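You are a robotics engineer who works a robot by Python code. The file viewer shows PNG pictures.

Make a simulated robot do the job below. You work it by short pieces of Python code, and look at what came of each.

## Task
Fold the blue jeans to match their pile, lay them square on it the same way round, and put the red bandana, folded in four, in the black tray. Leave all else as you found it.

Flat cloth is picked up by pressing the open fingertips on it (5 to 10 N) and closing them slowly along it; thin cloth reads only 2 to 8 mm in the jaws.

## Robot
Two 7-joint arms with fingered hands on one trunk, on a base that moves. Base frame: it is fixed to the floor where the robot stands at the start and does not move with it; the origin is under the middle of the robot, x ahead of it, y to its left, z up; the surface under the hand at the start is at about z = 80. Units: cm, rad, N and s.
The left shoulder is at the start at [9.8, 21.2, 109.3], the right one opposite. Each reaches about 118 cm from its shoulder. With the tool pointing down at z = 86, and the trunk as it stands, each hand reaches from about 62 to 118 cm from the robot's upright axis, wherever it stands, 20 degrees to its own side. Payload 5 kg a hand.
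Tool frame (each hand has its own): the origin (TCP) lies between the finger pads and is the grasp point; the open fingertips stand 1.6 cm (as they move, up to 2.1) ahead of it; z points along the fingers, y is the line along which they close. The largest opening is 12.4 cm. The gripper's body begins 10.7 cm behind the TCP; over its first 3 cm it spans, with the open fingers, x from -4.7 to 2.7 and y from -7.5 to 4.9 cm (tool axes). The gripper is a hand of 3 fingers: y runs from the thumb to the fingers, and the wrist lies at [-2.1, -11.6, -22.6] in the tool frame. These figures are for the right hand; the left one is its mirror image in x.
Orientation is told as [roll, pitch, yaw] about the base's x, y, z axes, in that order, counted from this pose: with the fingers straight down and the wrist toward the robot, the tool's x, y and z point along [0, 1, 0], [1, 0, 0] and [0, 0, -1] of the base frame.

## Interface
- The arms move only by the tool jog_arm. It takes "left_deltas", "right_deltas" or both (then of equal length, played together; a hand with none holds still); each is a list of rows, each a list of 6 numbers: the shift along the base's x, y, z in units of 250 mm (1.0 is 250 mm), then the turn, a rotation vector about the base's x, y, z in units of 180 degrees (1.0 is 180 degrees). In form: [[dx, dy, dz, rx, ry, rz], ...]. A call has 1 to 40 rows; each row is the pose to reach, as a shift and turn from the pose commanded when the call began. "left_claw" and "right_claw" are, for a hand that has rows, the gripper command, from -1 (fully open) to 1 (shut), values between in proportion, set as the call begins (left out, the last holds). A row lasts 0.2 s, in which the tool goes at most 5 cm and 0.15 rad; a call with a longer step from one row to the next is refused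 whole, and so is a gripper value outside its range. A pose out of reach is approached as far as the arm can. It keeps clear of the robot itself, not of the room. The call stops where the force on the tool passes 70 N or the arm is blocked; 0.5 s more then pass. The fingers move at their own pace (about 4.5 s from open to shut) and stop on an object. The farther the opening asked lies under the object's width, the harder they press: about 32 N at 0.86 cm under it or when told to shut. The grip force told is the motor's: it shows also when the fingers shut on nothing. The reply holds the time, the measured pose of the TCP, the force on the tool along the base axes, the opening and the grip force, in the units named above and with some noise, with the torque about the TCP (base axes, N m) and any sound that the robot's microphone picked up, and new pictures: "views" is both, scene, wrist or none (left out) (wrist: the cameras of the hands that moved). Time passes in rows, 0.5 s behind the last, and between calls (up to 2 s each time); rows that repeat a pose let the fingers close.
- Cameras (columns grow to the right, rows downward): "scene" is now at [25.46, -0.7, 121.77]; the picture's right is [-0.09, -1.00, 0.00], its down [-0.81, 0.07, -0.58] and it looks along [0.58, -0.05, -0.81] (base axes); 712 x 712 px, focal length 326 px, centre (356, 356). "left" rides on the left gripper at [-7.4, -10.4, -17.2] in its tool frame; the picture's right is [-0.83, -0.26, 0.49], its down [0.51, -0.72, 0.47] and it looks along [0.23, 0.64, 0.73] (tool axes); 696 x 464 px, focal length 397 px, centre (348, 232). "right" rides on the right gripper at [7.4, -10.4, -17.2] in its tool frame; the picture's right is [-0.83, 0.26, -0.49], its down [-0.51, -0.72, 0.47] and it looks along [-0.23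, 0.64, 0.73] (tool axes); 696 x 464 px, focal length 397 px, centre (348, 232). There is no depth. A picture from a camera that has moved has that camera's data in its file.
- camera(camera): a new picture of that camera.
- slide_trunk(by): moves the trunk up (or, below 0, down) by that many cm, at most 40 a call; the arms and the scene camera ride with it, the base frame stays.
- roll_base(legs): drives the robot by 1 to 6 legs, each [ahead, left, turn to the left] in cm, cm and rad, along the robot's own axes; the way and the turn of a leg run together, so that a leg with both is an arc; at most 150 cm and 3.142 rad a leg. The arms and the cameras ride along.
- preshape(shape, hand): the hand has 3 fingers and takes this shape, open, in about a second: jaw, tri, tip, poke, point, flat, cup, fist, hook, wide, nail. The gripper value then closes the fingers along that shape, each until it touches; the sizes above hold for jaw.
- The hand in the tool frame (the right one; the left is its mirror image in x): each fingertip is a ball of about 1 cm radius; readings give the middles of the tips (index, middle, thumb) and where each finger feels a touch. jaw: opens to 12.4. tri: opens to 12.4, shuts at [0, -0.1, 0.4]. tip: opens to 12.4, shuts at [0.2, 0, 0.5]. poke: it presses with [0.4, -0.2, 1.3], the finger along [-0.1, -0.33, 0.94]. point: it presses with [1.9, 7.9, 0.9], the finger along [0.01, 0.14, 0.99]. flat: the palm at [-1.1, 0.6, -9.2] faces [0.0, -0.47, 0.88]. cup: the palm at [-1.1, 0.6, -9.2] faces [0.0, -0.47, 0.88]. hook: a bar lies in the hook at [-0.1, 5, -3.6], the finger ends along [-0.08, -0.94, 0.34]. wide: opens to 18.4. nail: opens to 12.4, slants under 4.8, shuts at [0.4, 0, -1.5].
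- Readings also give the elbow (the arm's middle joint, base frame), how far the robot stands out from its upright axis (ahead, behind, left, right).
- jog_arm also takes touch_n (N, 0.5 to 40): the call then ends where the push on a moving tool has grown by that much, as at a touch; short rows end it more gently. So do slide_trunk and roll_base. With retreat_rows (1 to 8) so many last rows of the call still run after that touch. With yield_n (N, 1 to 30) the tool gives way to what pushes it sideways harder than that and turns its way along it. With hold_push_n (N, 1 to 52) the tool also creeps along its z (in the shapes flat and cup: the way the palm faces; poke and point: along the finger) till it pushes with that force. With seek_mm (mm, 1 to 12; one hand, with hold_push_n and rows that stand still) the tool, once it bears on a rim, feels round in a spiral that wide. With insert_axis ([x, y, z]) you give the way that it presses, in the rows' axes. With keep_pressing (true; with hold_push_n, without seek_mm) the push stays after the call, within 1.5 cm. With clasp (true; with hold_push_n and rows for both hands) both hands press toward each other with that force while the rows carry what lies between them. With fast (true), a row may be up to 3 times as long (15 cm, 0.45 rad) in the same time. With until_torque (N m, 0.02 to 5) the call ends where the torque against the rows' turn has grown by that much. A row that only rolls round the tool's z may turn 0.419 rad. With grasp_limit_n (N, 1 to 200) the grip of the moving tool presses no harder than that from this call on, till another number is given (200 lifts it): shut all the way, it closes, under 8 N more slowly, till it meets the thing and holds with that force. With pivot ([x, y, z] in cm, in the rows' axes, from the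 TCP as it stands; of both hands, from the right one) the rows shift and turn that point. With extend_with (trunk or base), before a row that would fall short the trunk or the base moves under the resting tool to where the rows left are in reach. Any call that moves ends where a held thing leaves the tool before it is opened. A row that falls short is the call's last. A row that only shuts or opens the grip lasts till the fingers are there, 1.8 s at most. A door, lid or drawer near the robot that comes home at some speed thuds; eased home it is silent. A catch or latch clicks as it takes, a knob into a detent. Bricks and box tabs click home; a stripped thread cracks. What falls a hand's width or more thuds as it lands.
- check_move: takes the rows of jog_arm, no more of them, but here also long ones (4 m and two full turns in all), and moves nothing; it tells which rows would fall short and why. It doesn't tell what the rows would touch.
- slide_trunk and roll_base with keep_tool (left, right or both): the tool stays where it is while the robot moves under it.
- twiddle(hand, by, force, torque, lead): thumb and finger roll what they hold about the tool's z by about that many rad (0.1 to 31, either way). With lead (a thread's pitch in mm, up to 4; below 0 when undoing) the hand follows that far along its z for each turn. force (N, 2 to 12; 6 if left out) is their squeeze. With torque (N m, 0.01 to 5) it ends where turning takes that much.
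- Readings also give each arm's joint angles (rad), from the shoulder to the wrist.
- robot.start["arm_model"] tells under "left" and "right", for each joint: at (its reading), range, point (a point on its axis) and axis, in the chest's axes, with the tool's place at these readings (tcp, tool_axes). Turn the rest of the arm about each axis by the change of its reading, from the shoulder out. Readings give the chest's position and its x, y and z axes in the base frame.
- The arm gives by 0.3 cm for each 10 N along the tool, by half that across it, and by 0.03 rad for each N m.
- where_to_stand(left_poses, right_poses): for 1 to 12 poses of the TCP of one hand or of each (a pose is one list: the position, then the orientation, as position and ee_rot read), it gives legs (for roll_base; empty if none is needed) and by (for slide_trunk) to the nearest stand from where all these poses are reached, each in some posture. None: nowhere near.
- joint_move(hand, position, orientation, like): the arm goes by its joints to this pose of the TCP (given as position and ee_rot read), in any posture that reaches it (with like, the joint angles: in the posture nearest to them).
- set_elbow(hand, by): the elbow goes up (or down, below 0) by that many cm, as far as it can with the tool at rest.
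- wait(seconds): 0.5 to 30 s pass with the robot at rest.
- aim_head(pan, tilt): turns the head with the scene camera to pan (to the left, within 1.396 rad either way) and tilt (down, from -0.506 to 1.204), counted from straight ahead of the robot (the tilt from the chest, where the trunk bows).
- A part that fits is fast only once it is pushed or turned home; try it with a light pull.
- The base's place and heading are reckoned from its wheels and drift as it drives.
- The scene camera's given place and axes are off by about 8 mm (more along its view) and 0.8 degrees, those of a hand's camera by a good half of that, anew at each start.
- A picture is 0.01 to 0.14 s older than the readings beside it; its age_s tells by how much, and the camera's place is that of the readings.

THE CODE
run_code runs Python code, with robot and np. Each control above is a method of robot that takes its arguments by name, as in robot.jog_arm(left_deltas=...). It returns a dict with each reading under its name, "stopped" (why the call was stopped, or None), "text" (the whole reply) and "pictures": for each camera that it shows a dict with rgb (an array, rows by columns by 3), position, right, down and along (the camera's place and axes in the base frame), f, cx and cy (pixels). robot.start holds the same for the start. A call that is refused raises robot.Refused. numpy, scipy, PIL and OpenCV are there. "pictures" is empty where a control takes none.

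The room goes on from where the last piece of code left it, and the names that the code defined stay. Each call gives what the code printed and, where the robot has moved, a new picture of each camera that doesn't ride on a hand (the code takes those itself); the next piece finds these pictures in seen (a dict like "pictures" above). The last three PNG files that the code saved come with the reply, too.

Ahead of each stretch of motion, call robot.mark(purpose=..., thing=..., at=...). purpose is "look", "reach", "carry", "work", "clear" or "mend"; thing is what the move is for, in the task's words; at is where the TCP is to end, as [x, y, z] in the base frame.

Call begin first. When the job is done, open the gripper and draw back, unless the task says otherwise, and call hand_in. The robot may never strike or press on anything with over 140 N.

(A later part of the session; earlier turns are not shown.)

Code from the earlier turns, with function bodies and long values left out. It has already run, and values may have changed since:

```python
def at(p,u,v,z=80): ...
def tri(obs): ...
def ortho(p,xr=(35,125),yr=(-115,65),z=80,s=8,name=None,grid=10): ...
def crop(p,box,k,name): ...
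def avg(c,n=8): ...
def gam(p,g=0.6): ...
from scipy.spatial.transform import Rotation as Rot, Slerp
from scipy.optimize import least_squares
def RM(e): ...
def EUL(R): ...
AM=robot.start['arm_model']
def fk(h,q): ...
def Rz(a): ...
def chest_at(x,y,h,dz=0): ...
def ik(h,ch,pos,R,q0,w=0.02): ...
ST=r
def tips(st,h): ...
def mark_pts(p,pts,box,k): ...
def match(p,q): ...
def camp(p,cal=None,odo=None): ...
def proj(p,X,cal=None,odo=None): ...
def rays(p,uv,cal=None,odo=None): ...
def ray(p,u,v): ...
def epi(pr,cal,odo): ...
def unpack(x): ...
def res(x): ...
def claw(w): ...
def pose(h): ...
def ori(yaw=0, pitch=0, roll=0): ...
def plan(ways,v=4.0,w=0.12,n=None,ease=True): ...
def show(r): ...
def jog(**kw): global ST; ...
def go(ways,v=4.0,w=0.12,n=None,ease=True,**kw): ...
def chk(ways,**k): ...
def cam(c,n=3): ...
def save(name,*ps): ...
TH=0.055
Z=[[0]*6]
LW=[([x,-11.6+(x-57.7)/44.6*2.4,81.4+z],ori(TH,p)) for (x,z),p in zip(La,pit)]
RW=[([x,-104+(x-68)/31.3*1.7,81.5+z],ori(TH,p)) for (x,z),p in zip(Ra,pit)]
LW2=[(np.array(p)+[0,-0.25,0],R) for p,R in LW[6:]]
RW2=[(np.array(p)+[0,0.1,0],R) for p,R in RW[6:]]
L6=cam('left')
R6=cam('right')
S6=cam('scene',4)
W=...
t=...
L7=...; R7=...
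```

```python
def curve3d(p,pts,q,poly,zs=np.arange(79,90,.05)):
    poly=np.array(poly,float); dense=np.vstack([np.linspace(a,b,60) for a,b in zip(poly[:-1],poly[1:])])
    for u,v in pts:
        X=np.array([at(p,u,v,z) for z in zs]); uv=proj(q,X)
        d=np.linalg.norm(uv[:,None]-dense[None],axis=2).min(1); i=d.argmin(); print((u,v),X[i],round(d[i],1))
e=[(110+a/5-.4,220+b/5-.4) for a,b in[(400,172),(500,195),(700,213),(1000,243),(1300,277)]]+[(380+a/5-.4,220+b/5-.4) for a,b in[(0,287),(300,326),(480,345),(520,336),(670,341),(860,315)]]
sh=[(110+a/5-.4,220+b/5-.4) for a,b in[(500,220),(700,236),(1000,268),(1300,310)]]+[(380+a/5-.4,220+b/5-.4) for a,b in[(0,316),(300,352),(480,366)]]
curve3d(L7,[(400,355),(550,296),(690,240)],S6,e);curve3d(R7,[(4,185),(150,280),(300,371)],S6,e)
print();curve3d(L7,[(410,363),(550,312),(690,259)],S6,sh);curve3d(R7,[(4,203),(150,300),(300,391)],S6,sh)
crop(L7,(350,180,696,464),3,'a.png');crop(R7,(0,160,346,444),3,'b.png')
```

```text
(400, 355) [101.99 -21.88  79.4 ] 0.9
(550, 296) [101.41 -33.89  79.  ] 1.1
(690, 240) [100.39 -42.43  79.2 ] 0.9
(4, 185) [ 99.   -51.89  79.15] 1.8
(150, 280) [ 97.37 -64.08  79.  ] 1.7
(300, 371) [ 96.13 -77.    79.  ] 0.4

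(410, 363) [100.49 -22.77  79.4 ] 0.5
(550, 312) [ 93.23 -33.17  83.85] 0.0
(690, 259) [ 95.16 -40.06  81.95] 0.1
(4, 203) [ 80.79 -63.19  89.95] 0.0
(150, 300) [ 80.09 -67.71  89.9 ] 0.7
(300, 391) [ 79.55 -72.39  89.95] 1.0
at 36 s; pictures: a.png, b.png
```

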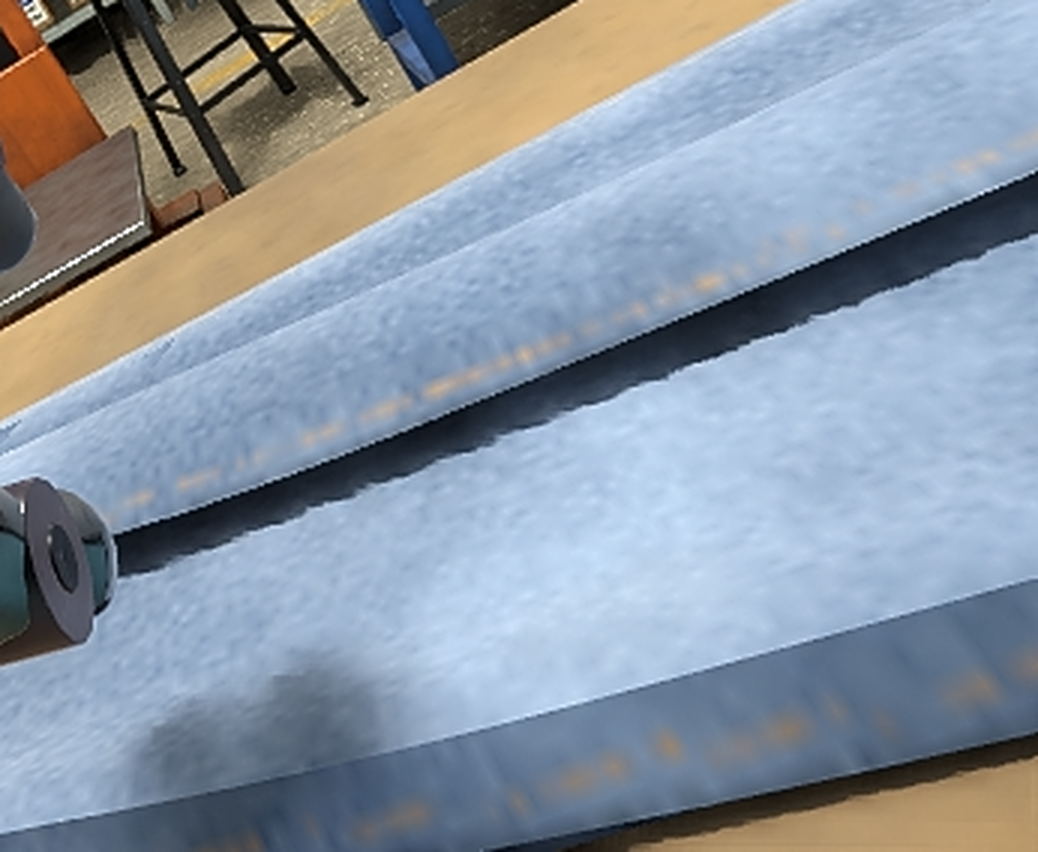

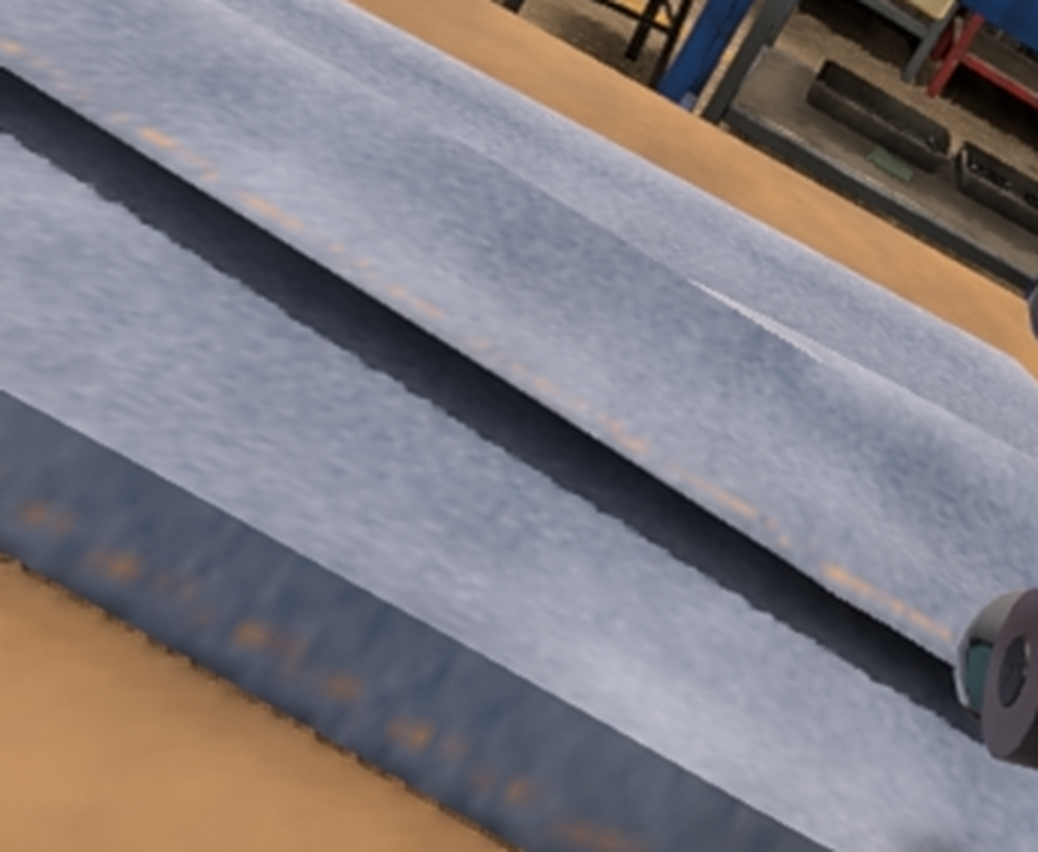

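```python
robot.mark(purpose='mend',thing='blue jeans',at=[102,-24,84])
O=ori(TH,-0.6)
go(dict(left=[([96,-24,84.6],O),([97.5,-24,83.9],O),([102,-23.8,83.9],O)],right=[([90,-76,84.6],O),([91.5,-76,83.9],O),([96.5,-75.8,83.9],O)]),v=1.2)
L7=cam('left');R7=cam('right');save('a.png',L7,R7)
```

```text
t 39.0 stopped: None
  left [102.03, -23.75, 83.87] [0.007, -0.597, 0.049] F [-0.6, -0.1, 0.3] open 4.55 grip 0.1 q [1.522, 0.915, -0.939, 1.759, 0.239, -0.815, 1.025]
  right [96.42, -75.82, 83.82] [0.002, -0.597, 0.054] F [-0.3, 0.1, 0.2] open 4.61 grip 0.1 q [-0.602, 2.274, 0.82, 2.033, 0.061, -1.004, 1.998]
  > left joints allow a turn about the tool's z of: [0.698, -1.92]
  > right joints allow a turn about the tool's z of: [1.745, -5.76]
at 39 s; pictures: scene, a.png
```

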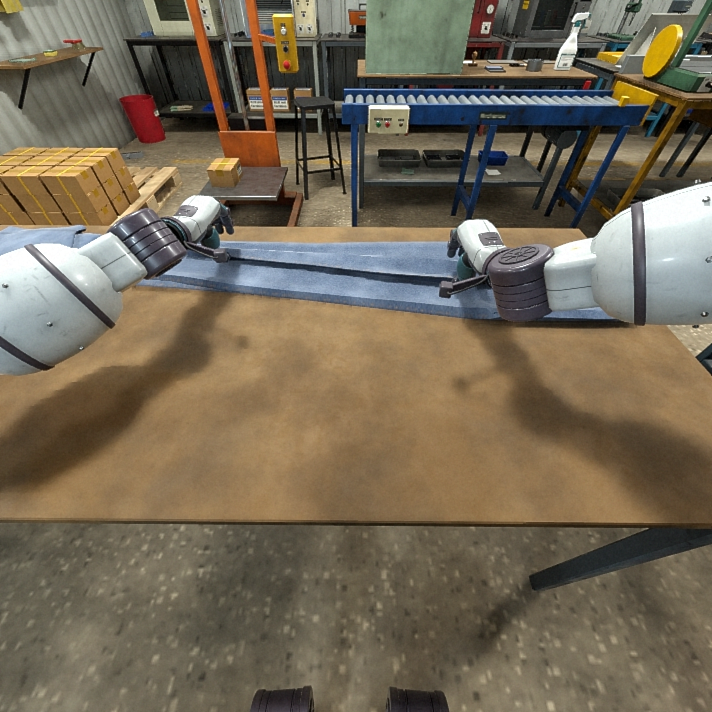

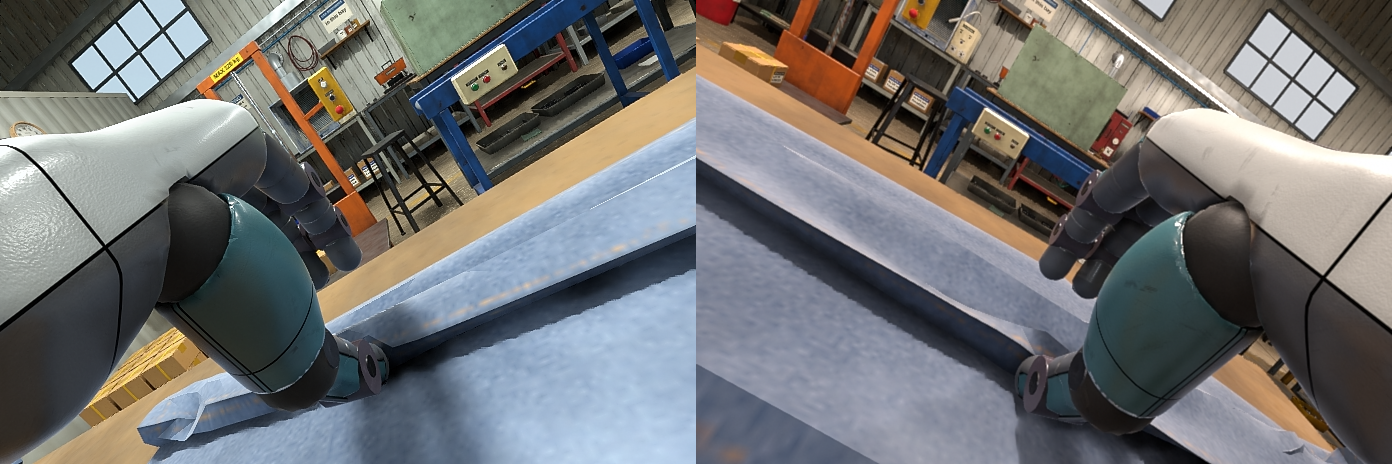

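```python
crop(gam(L7,.7),(300,230,560,430),5,'a.png');crop(gam(R7,.7),(150,250,420,440),5,'b.png')
```

```text
at 39 s; pictures: a.png, b.png
```

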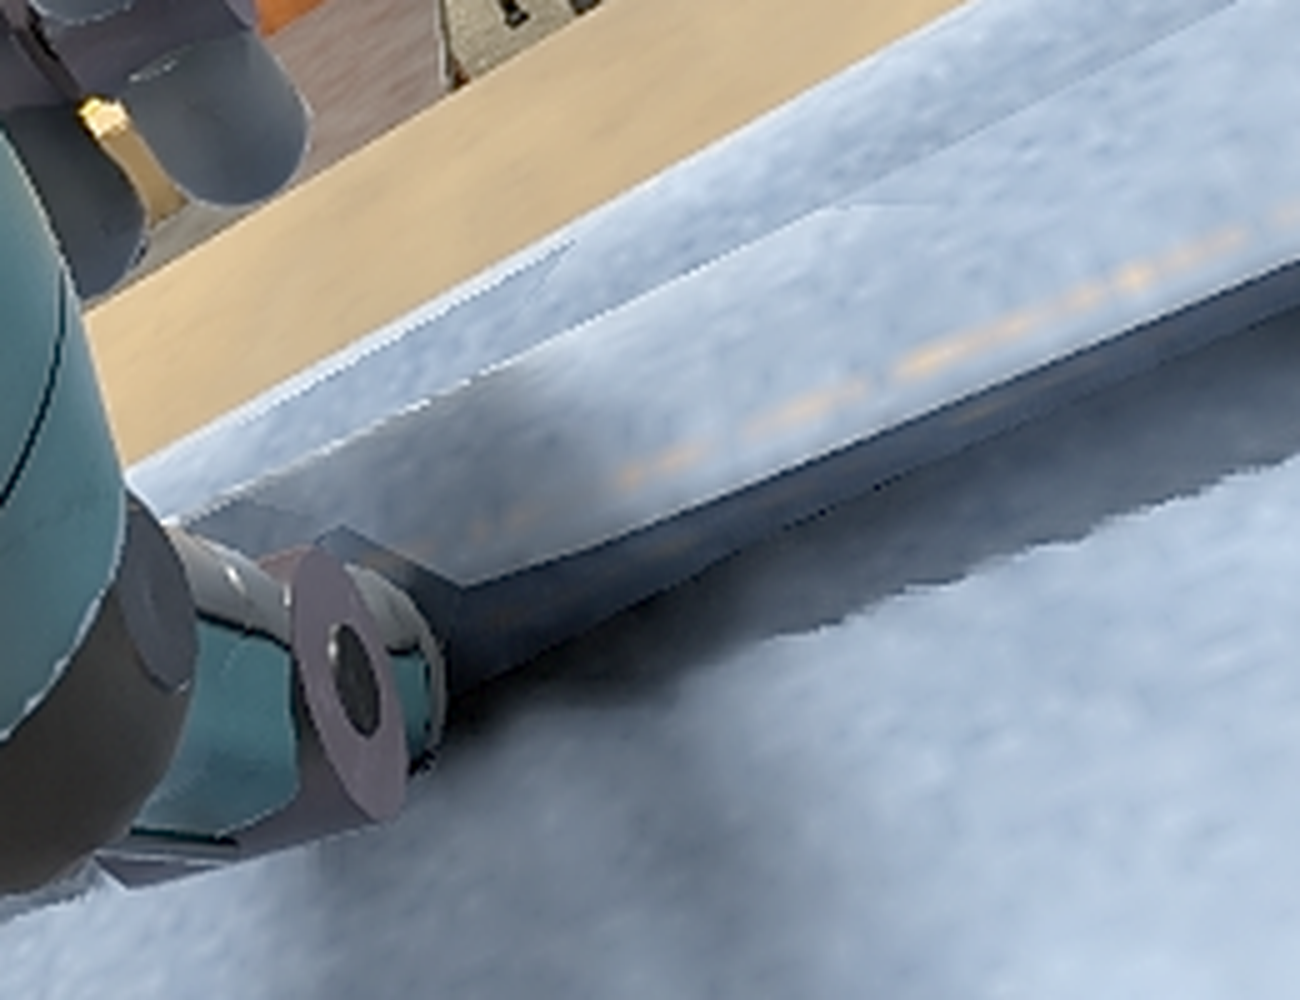

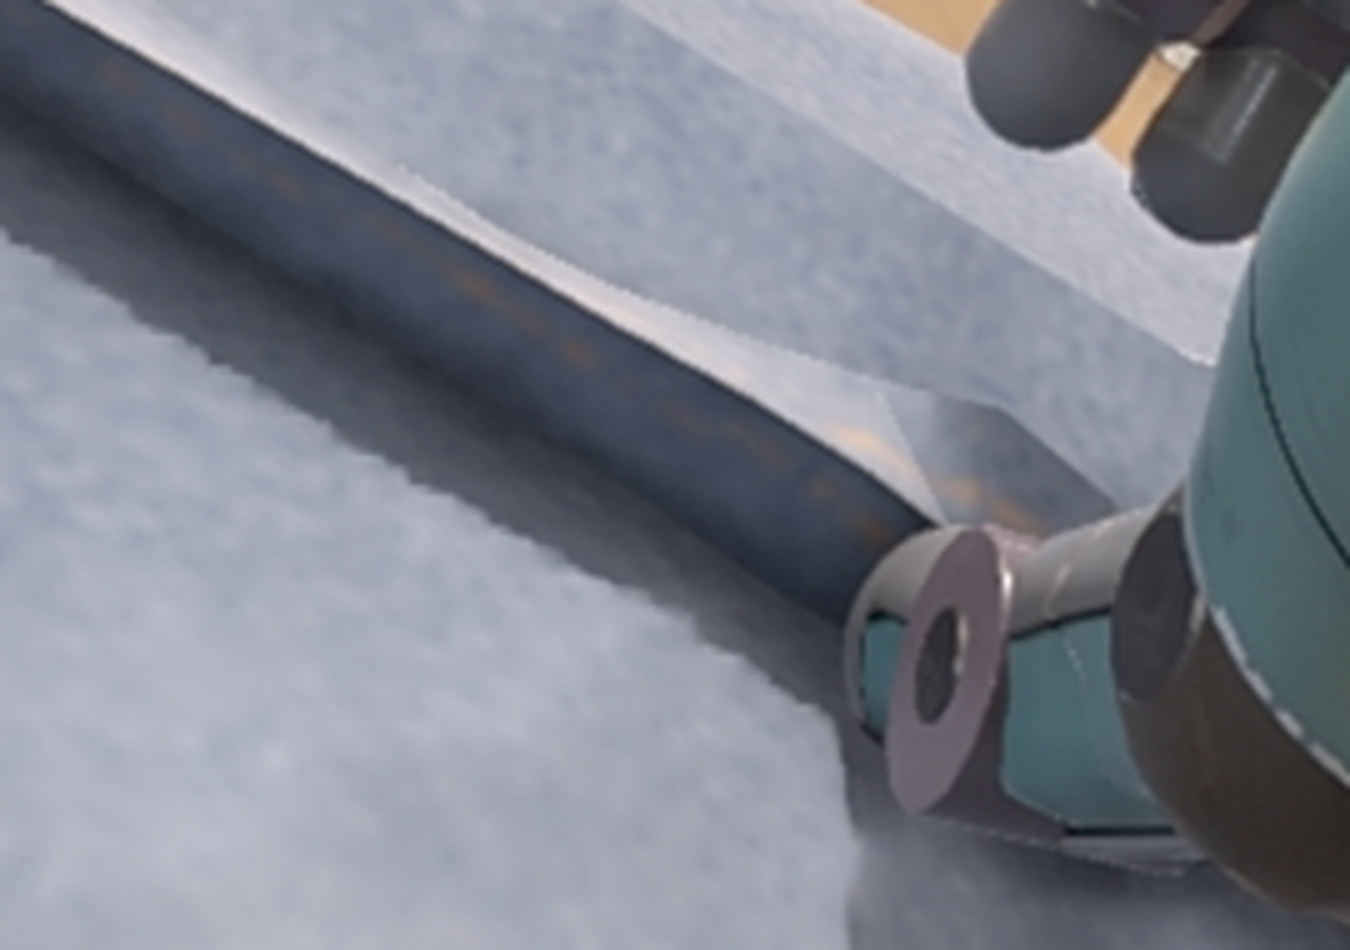

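```python
robot.mark(purpose='mend',thing='blue jeans',at=[112,-23.3,84.6])
go(dict(left=[([104,-23.7,84.4],O),([106.5,-23.5,84.6],O)],right=[([100,-75.6,84.6],O),([106,-75.3,84.9],O)]),v=1.2)
L7=cam('left');R7=cam('right');save('a.png',L7,R7)
S7=cam('scene',4);crop(S7,(110,200,660,340),2.6,'b.png')
```

```text
t 41.7 stopped: None
  left [106.49, -23.52, 84.67] [-0.004, -0.597, 0.056] F [-0.4, -0.2, 0.3] open 4.55 grip 0.1 q [1.588, 0.85, -0.958, 1.628, 0.283, -0.77, 0.97]
  right [106.01, -75.25, 84.9] [0.002, -0.599, 0.054] F [-0.1, 0.3, -0.2] open 4.67 grip 0.1 q [-0.632, 2.386, 0.859, 1.775, 0.131, -0.843, 1.984]
  > left joints allow a turn about the tool's z of: [0.698, -3.491]
  > right joints allow a turn about the tool's z of: [1.396, -2.618]
at 42 s; pictures: scene, a.png, b.png
```

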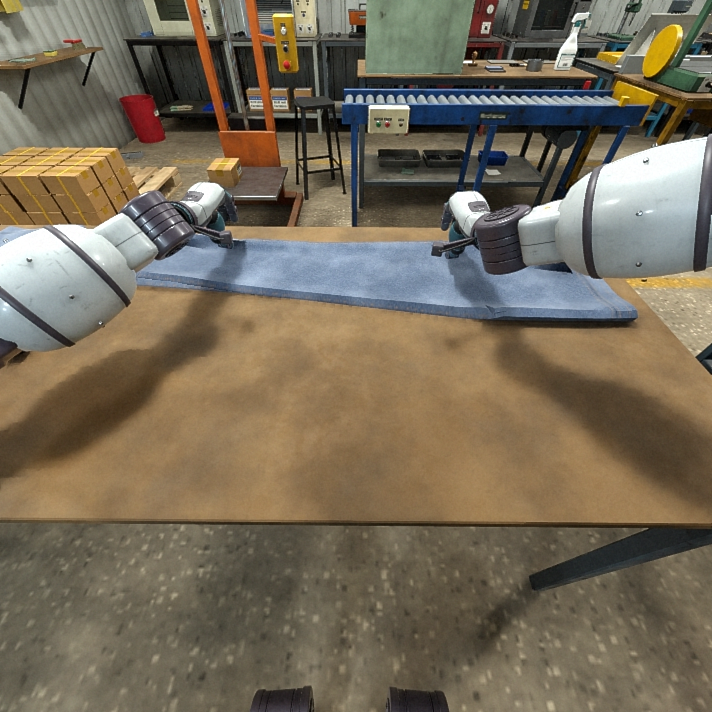

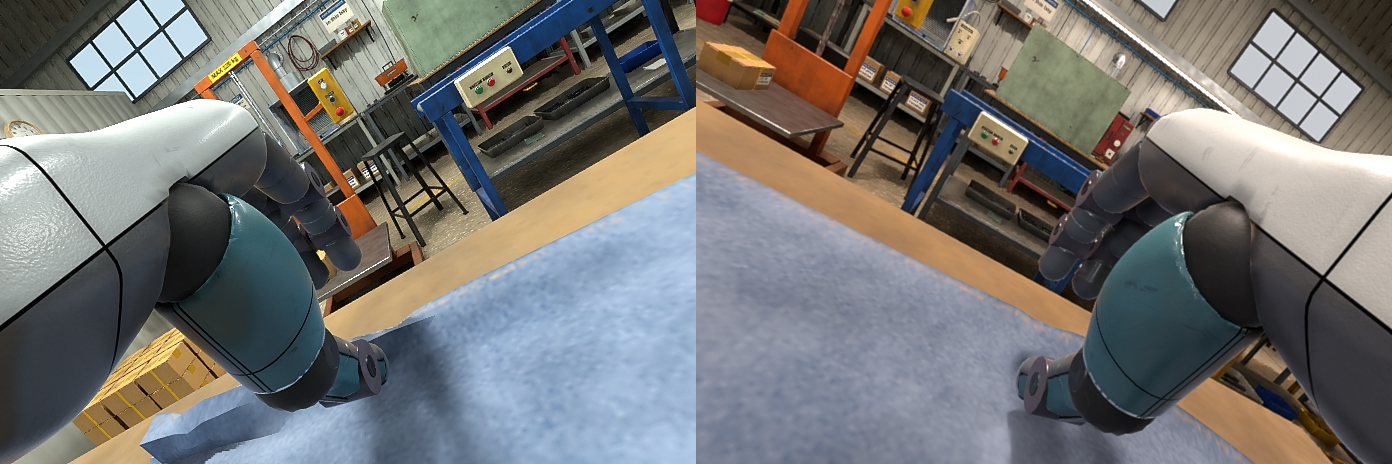

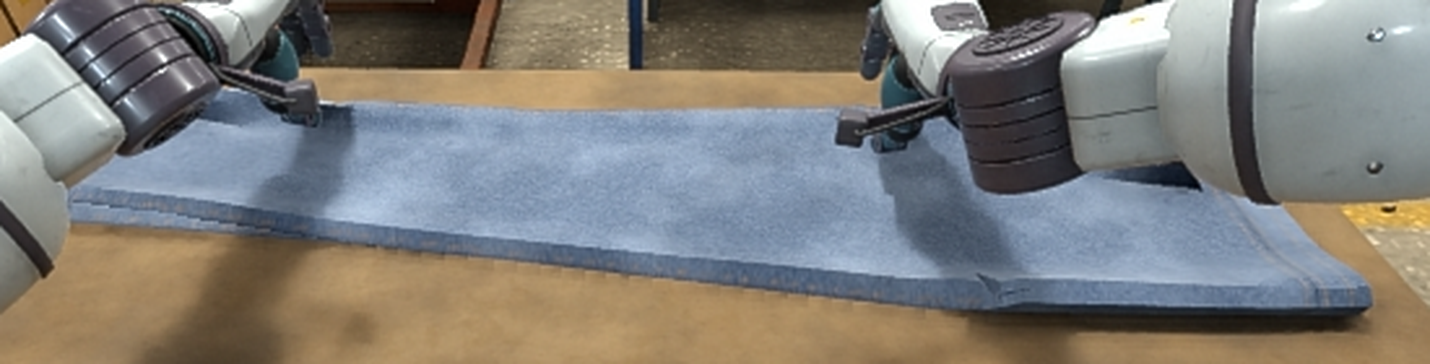

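```python
def chest(): return np.array(ST['chest position']),np.array(ST['chest axes']).T
def trace(h,poses,ch=None,q=None,steps=6):
    ch=ch or chest(); q=np.array(ST[h+'_joint angles']) if q is None else q
    pp,Rq,_=fk(h,q); p0=ch[1]@pp+ch[0]; Q0=Rot.from_matrix(ch[1]@Rq)
    for p,R in poses:
        sl=Slerp([0,1],Rot.concatenate([Q0,Rot.from_matrix(R)])); em=0
        for t in np.linspace(0,1,steps+1)[1:]:
            q,e=ik(h,ch,p0+(np.array(p)-p0)*t,sl(t).as_matrix(),q); em=max(em,e)
        print(h,np.round(p,1),'err',round(em,2),q,'elbow',(ch[1]@fk(h,q)[2][3]+ch[0]).round(0))
        p0=np.array(p,float);Q0=Rot.from_matrix(R)
    return q
H=np.pi/2
for sgn in(1,-1):
    print(sgn)
    trace('left',[([99,-8,92],ori(TH+sgn*H)),([99,-7,81.5],ori(TH+sgn*H)),([100,-40,112],ori(TH+sgn*H,-sgn*.2)),([101,-70,84],ori(TH+sgn*H,-sgn*.5))])
    trace('right',[([96,-106,92],ori(TH+sgn*H)),([96,-107,81.5],ori(TH+sgn*H)),([95,-75,112],ori(TH+sgn*H,sgn*.2)),([94,-42,86],ori(TH+sgn*H,sgn*.5))])
```

```text
1
left [99 -8 92] err 0.0 [ 2.1   0.69 -1.27  1.15  0.76 -1.98  1.8 ] elbow [ 56.  -7. 107.]
left [99.  -7.  81.5] err 0.0 [ 1.98  0.7  -1.28  1.14  0.74 -1.86  1.86] elbow [ 55.  -7. 102.]
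left [100 -40 112] err 0.0 [ 2.75  0.09 -2.2   0.95  1.63 -1.98  2.08] elbow [ 60. -34. 133.]
left [101 -70  84] err 7.32 [ 2.29 -0.37 -2.18  0.66  1.4  -1.98  2.34] elbow [ 63. -55. 112.]
right [  96 -106   92] err 0.0 [-0.45  2.37  0.5   0.89 -0.19  1.46  1.28] elbow [  56. -110.  124.]
right [  96.  -107.    81.5] err 0.0 [-0.6   2.36  0.52  0.86 -0.17  1.38  1.18] elbow [  58. -110.  118.]
right [ 95 -75 112] err 0.0 [-0.39  2.54  1.16  1.17 -0.74  1.46  2.07] elbow [  59. -102.  130.]
right [ 94 -42  86] err 18.24 [-0.94  2.54  1.57  1.71 -1.53  1.06  2.68] elbow [  64. -101.  110.]
-1
left [99 -8 92] err 0.0 [ 2.19  0.56 -1.21  0.35  1.88 -1.81 -1.69] elbow [ 59. -12. 110.]
left [99.  -7.  81.5] err 0.01 [ 2.1   0.48 -1.21  0.16  1.86 -1.75 -1.87] elbow [ 61. -16. 107.]
left [100 -40 112] err 0.0 [ 2.39  0.36 -1.24  0.8   1.83 -1.76 -1.01] elbow [ 63. -21. 119.]
left [101 -70  84] err 0.0 [ 2.17 -0.19 -1.49  0.53  1.59 -1.5  -0.87] elbow [ 66. -47. 109.]
right [  96 -106   92] err 0.0 [-0.48  2.26  0.95  1.46  1.32 -1.67  2.06] elbow [  54. -113.  122.]
right [  96.  -107.    81.5] err 0.0 [-0.61  2.26  0.91  1.45  1.27 -1.55  2.14] elbow [  55. -113.  118.]
right [ 95 -75 112] err 8.35 [-0.37  2.54  1.21  1.6   1.43 -1.98  2.3 ] elbow [  58. -102.  131.]
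right [ 94 -42  86] err 32.51 [-0.98  2.54  1.57  1.92  0.99 -1.96  2.58] elbow [  64. -101.  108.]
at 42 s; pictures: none, as the robot has not moved
```

```python
def ik(h,ch,pos,R,q0,w=0.02):
    rg=np.array(AM[h]['range']); pc=ch[1].T@(np.array(pos)-ch[0]); Rc=ch[1].T@R
    def f(q):
        p,Rq,_=fk(h,q)
        m=np.maximum(0,0.3-np.minimum(q-rg[:,0],rg[:,1]-q))
        return np.r_[p-pc,30*Rot.from_matrix(Rq@Rc.T).as_rotvec(),w*(q-q0),0.15*m]
    s=least_squares(f,np.clip(q0,rg[:,0]+.031,rg[:,1]-.031),bounds=(rg[:,0]+.03,rg[:,1]-.03),max_nfev=40)
    return s.x,np.linalg.norm(s.fun[:6])
for bx,by in((23,-52),(23,-57)):
    print(bx,by); ch=chest_at(bx,by,TH)
    trace('left',[([99,-8,92],ori(TH-H)),([99,-7,81.5],ori(TH-H)),([100,-40,112],ori(TH-H,.2)),([101,-70,84],ori(TH-H,.5))],ch)
    trace('right',[([96,-106,92],ori(TH+H)),([96,-107,81.5],ori(TH+H)),([95,-75,112],ori(TH+H,.2)),([94,-42,86],ori(TH+H,.5))],ch)
```

```text
23 -52
left [99 -8 92] err 0.0 [ 2.12  1.03 -1.34  1.32  2.11 -1.52 -1.25] elbow [ 57.  10. 108.]
left [99.  -7.  81.5] err 0.0 [ 2.    1.03 -1.37  1.31  2.09 -1.41 -1.36] elbow [ 57.  10. 105.]
left [100 -40 112] err 0.0 [ 2.44  0.57 -1.37  1.39  2.01 -1.58 -0.64] elbow [ 71.  -5. 120.]
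left [101 -70  84] err 0.0 [ 2.24 -0.04 -1.65  1.1   1.71 -1.39 -0.44] elbow [ 79. -33. 111.]
right [  96 -106   92] err 0.0 [-0.11  2.16  0.25  1.24 -0.3   1.39  1.25] elbow [  57. -111.  127.]
right [  96.  -107.    81.5] err 0.0 [-0.29  2.14  0.29  1.22 -0.28  1.28  1.14] elbow [  59. -111.  123.]
right [ 95 -75 112] err 0.0 [-0.11  2.3   0.93  1.59 -0.68  1.37  2.11] elbow [  60. -105.  133.]
right [ 94 -42  86] err 9.56 [-0.92  2.54  1.57  1.85 -1.51  1.24  2.82] elbow [ 77. -95. 111.]
23 -57
left [99 -8 92] err 0.0 [ 2.13  1.04 -1.34  1.23  2.11 -1.58 -1.34] elbow [ 57.   6. 108.]
left [99.  -7.  81.5] err 0.0 [ 2.    1.04 -1.37  1.21  2.11 -1.47 -1.45] elbow [ 56.   6. 105.]
left [100 -40 112] err 0.0 [ 2.44  0.63 -1.36  1.39  2.01 -1.61 -0.7 ] elbow [ 69.  -8. 120.]
left [101 -70  84] err 0.0 [ 2.24  0.06 -1.64  1.21  1.7  -1.39 -0.44] elbow [ 79. -33. 111.]
right [  96 -106   92] err 0.0 [-0.07  2.19  0.24  1.35 -0.28  1.3   1.3 ] elbow [  57. -115.  129.]
right [  96.  -107.    81.5] err 0.0 [-0.25  2.16  0.28  1.33 -0.27  1.2   1.2 ] elbow [  59. -115.  124.]
right [ 95 -75 112] err 0.0 [-0.23  2.32  1.12  1.6  -0.76  1.38  2.24] elbow [  63. -109.  131.]
right [ 94 -42  86] err 13.18 [-0.92  2.54  1.57  1.88 -1.53  1.16  2.85] elbow [  77. -100.  110.]
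at 42 s; pictures: none, as the robot has not moved
```

```python
robot.mark(purpose='reach',thing='blue jeans',at=[99,-8,93])
W=dict(left=[([105,-23,91],ori(TH-.1,-0.45)),([86.5,-14,96],ori(TH-H))],right=[([104,-77,91],ori(TH,-0.45)),([82,-108,96],ori(TH))])
t=robot.check_move(**plan(W))['text'];print(t)
if t.startswith('every row'):
    go(W,w=0.14,left_claw=claw(5.5),right_claw=claw(5.5))
    L8=cam('left');R8=cam('right');save('a.png',L8,R8)
    S8=cam('scene',4);ortho(S8,name='b.png',yr=(-120,5),xr=(65,125),z=81,s=11,grid=5)
```

```text
every row is in reach
left fingertips at the last pose, as now bent (base frame): [[85.9, -17.2, 95.5], [88.3, -17.1, 95.5], [86.3, -10.7, 95.6]]
right fingertips at the last pose, as now bent (base frame): [[85.2, -107.0, 95.5], [85.4, -109.4, 95.5], [78.6, -108.2, 95.7]]
t 45.7 stopped: None
  left [86.51, -13.91, 95.96] [-0.002, -0.004, -1.517] F [-0.1, 0.4, 0.1] open 5.37 grip 0.0 q [2.0, 0.958, -1.031, 1.265, 1.976, -1.695, -1.196]
  right [81.99, -107.98, 96.04] [0.002, -0.008, 0.061] F [-0.1, -0.2, -0.2] open 5.42 grip 0.1 q [0.572, 1.939, -0.031, 1.922, 1.609, -0.761, 0.471]
  > left joints allow a turn about the tool's z of: [1.745, -4.189]
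  > right joints allow a turn about the tool's z of: [2.967, -3.142]
at 46 s; pictures: scene, a.png, b.png
```

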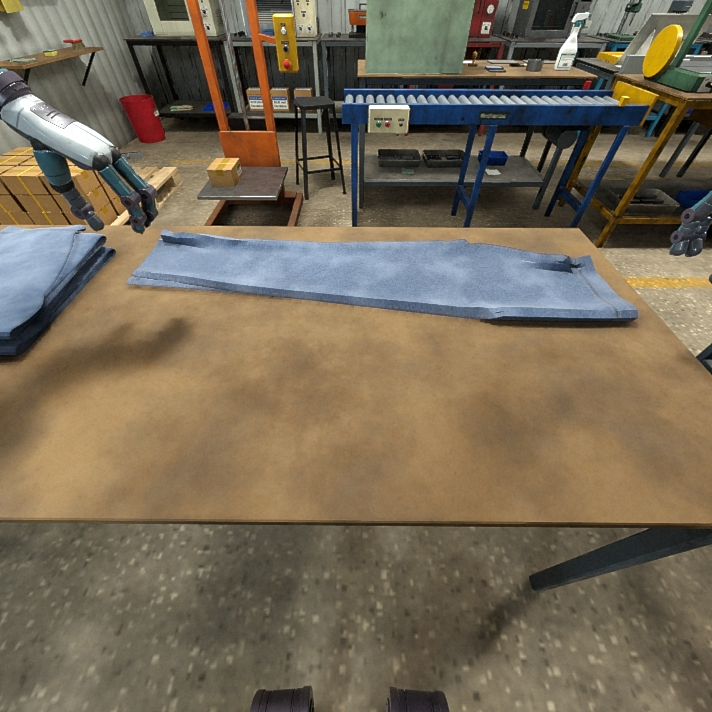

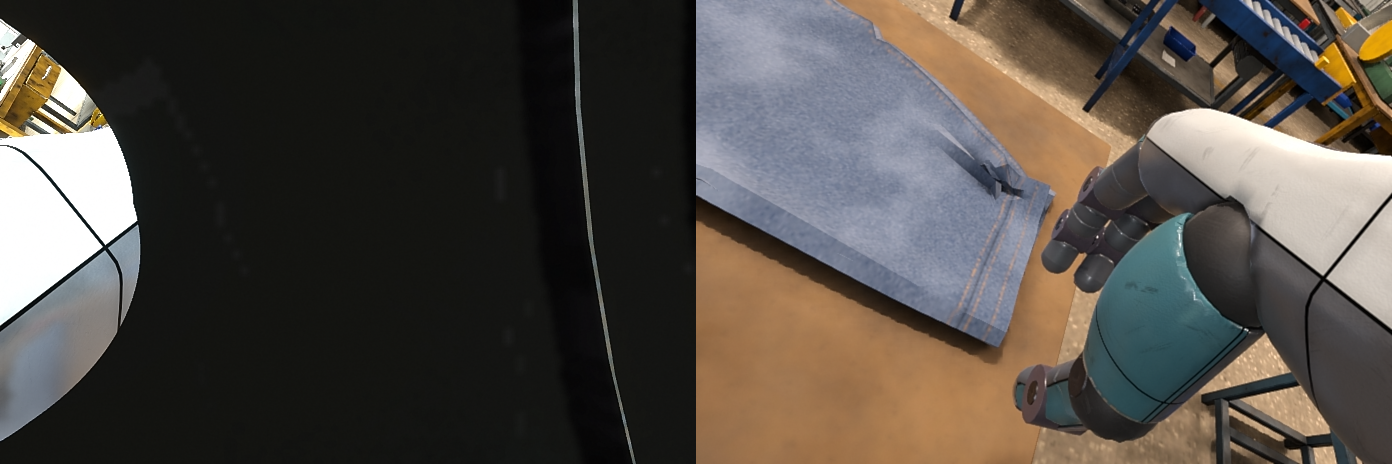

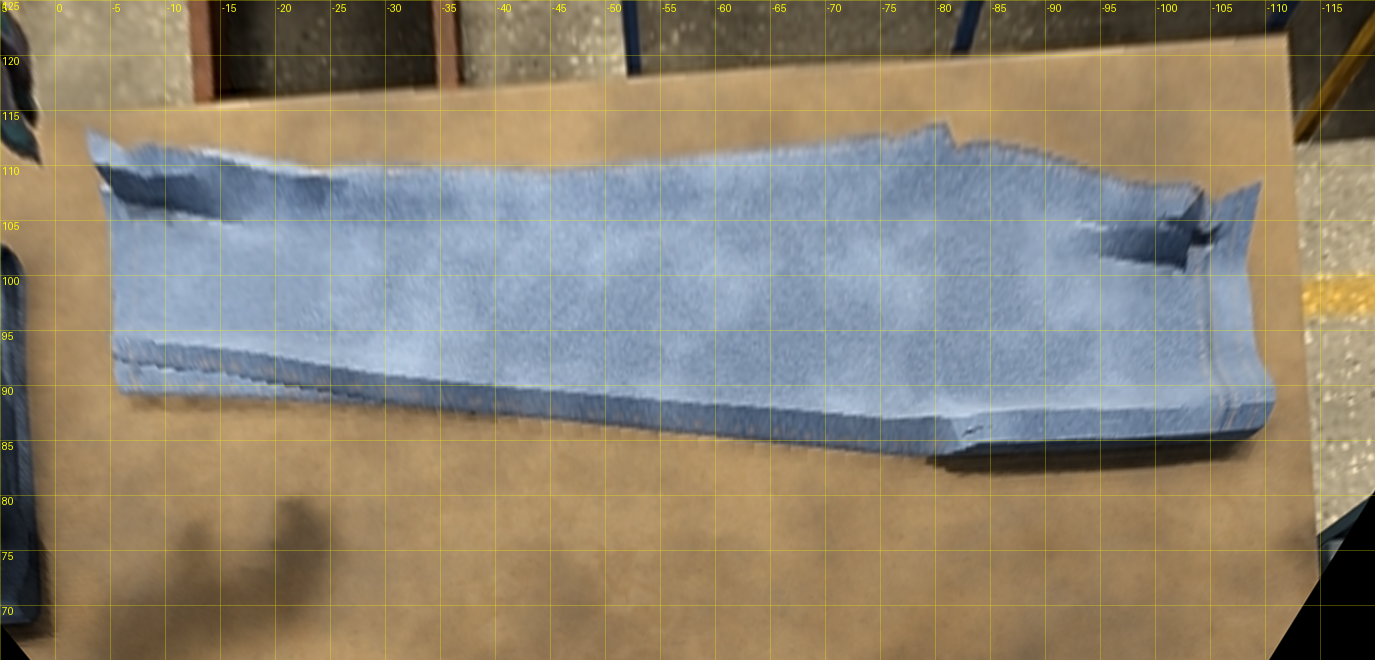

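```python
crop(gam(R8,.8),(200,90,400,260),6,'a.png');crop(gam(S8,.8),(115,220,255,300),9,'b.png')
```

```text
at 46 s; pictures: a.png, b.png
```

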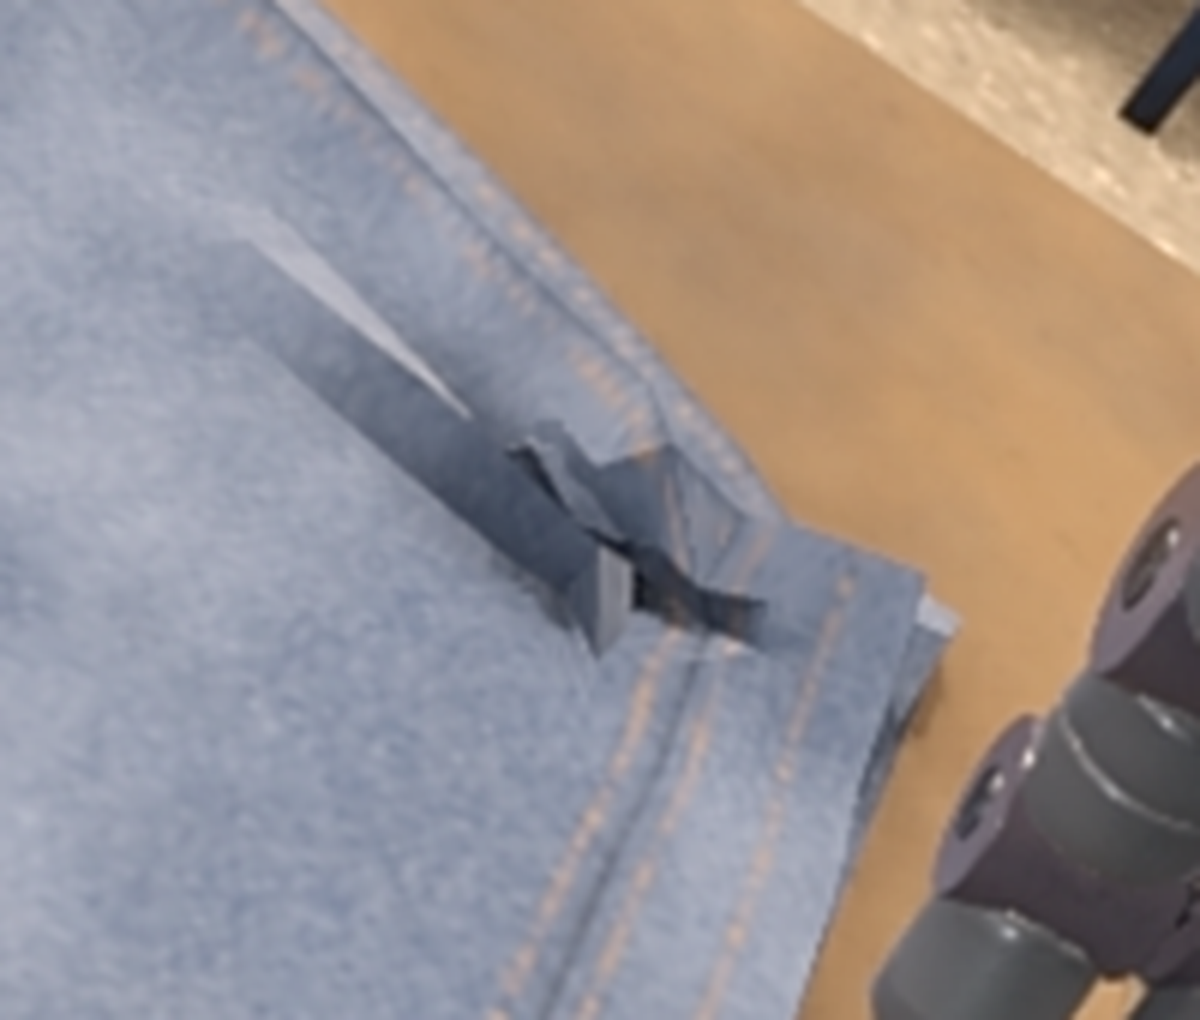

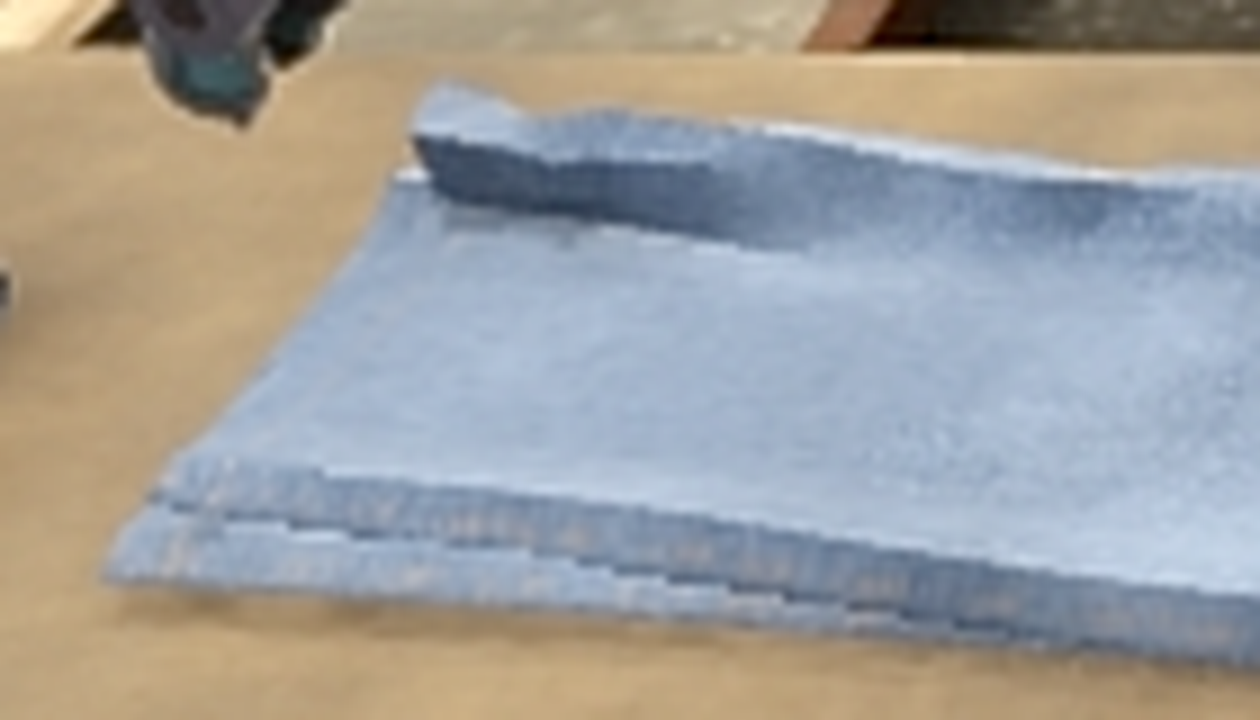

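```python
robot.mark(purpose='reach',thing='blue jeans',at=[99,-7.5,96])
ST=robot.roll_base(legs=[[12.9,5.5,0]]);show(ST);print(ST['robot x, y, heading'])
S9=cam('scene',4);ortho(S9,name='b.png',yr=(-120,15),xr=(65,125),z=80.5,s=10,grid=5)
```

```text
t 47.6 stopped: None
  left [98.73, -7.67, 96.03] [-0.003, -0.002, -1.513] F [-0.7, -0.4, 0.2] open 5.37 grip 0.1 q [2.0, 0.958, -1.031, 1.265, 1.976, -1.696, -1.196]
  right [94.42, -101.73, 96.09] [-0.001, -0.003, 0.062] F [-0.4, -0.4, 0.1] open 5.42 grip 0.2 q [0.565, 1.944, -0.024, 1.92, 1.611, -0.764, 0.471]
[22.65, -53.44, 0.065]
at 48 s; pictures: scene, b.png
```

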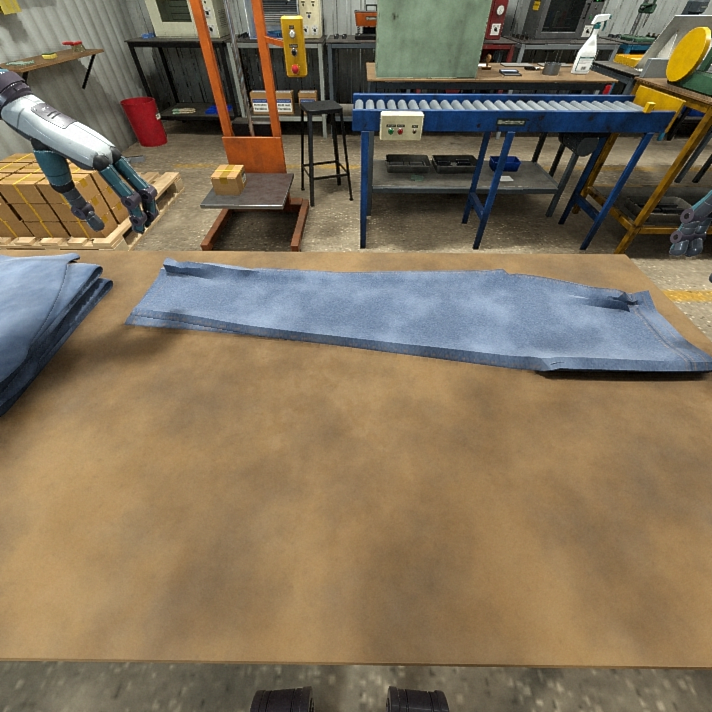

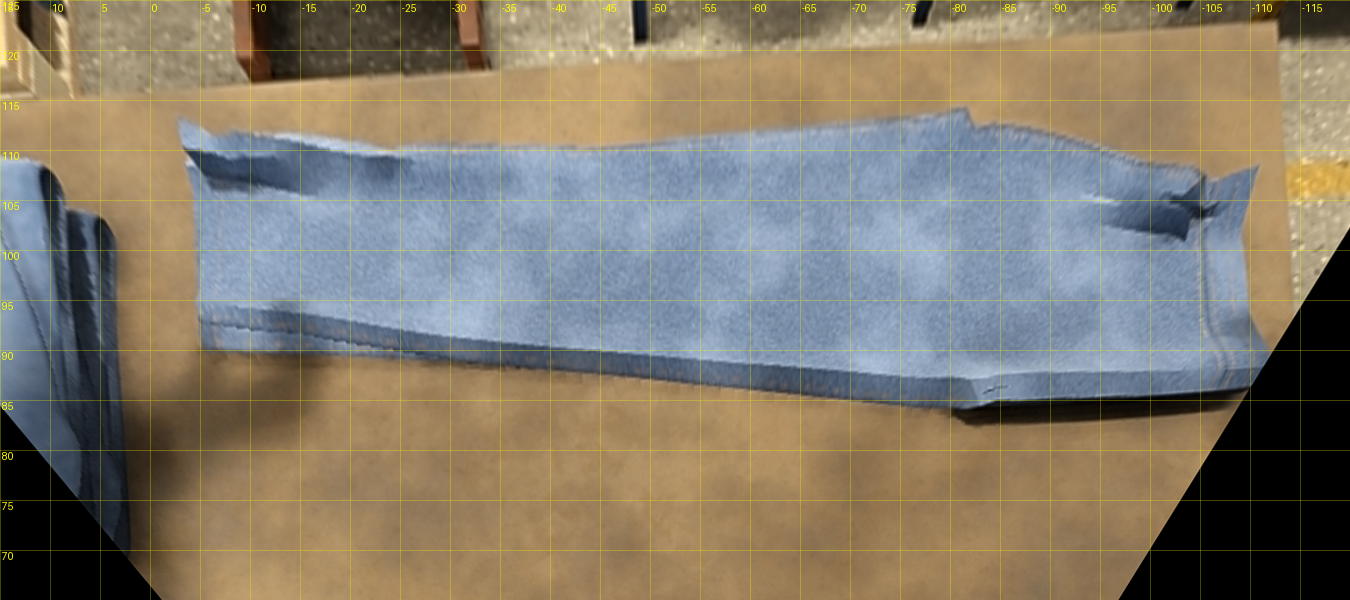

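```python
robot.mark(purpose='reach',thing='blue jeans',at=[99.3,-7,81.4])
OL=ori(TH-H)
go(dict(left=[([99.3,-7,86],OL),([99.3,-7,82.3],OL)]),v=2.5)
r=jog(left_deltas=Z*6,hold_push_n=8)
S=cam('scene');crop(S,(40,200,260,350),6,'a.png')
```

```text
t 49.6 stopped: None
  left [99.35, -7.05, 82.22] [-0.003, -0.003, -1.513] F [-0.5, -0.2, 0.3] open 5.37 grip 0.1 q [1.819, 0.96, -1.045, 1.25, 1.934, -1.553, -1.328]
  right [94.51, -101.68, 96.05] [-0.001, -0.003, 0.062] F [-0.2, -0.1, -0.1] open 5.42 grip 0.0 q [0.564, 1.944, -0.024, 1.92, 1.611, -0.763, 0.471]
  > left joints allow a turn about the tool's z of: [1.745, -4.014]
t 51.1 stopped: None
  left [99.31, -7.03, 81.6] [-0.002, -0.01, -1.513] F [0.1, 0.1, 7.4] open 5.45 grip 0.0 q [1.806, 0.958, -1.04, 1.244, 1.936, -1.546, -1.337]
  right [94.46, -101.72, 96.06] [-0.001, -0.003, 0.062] F [-0.2, 0.0, -0.1] open 5.42 grip 0.1 q [0.564, 1.944, -0.024, 1.92, 1.609, -0.763, 0.471]
  > left joints allow a turn about the tool's z of: [1.745, -4.014]
at 51 s; pictures: scene, a.png
```

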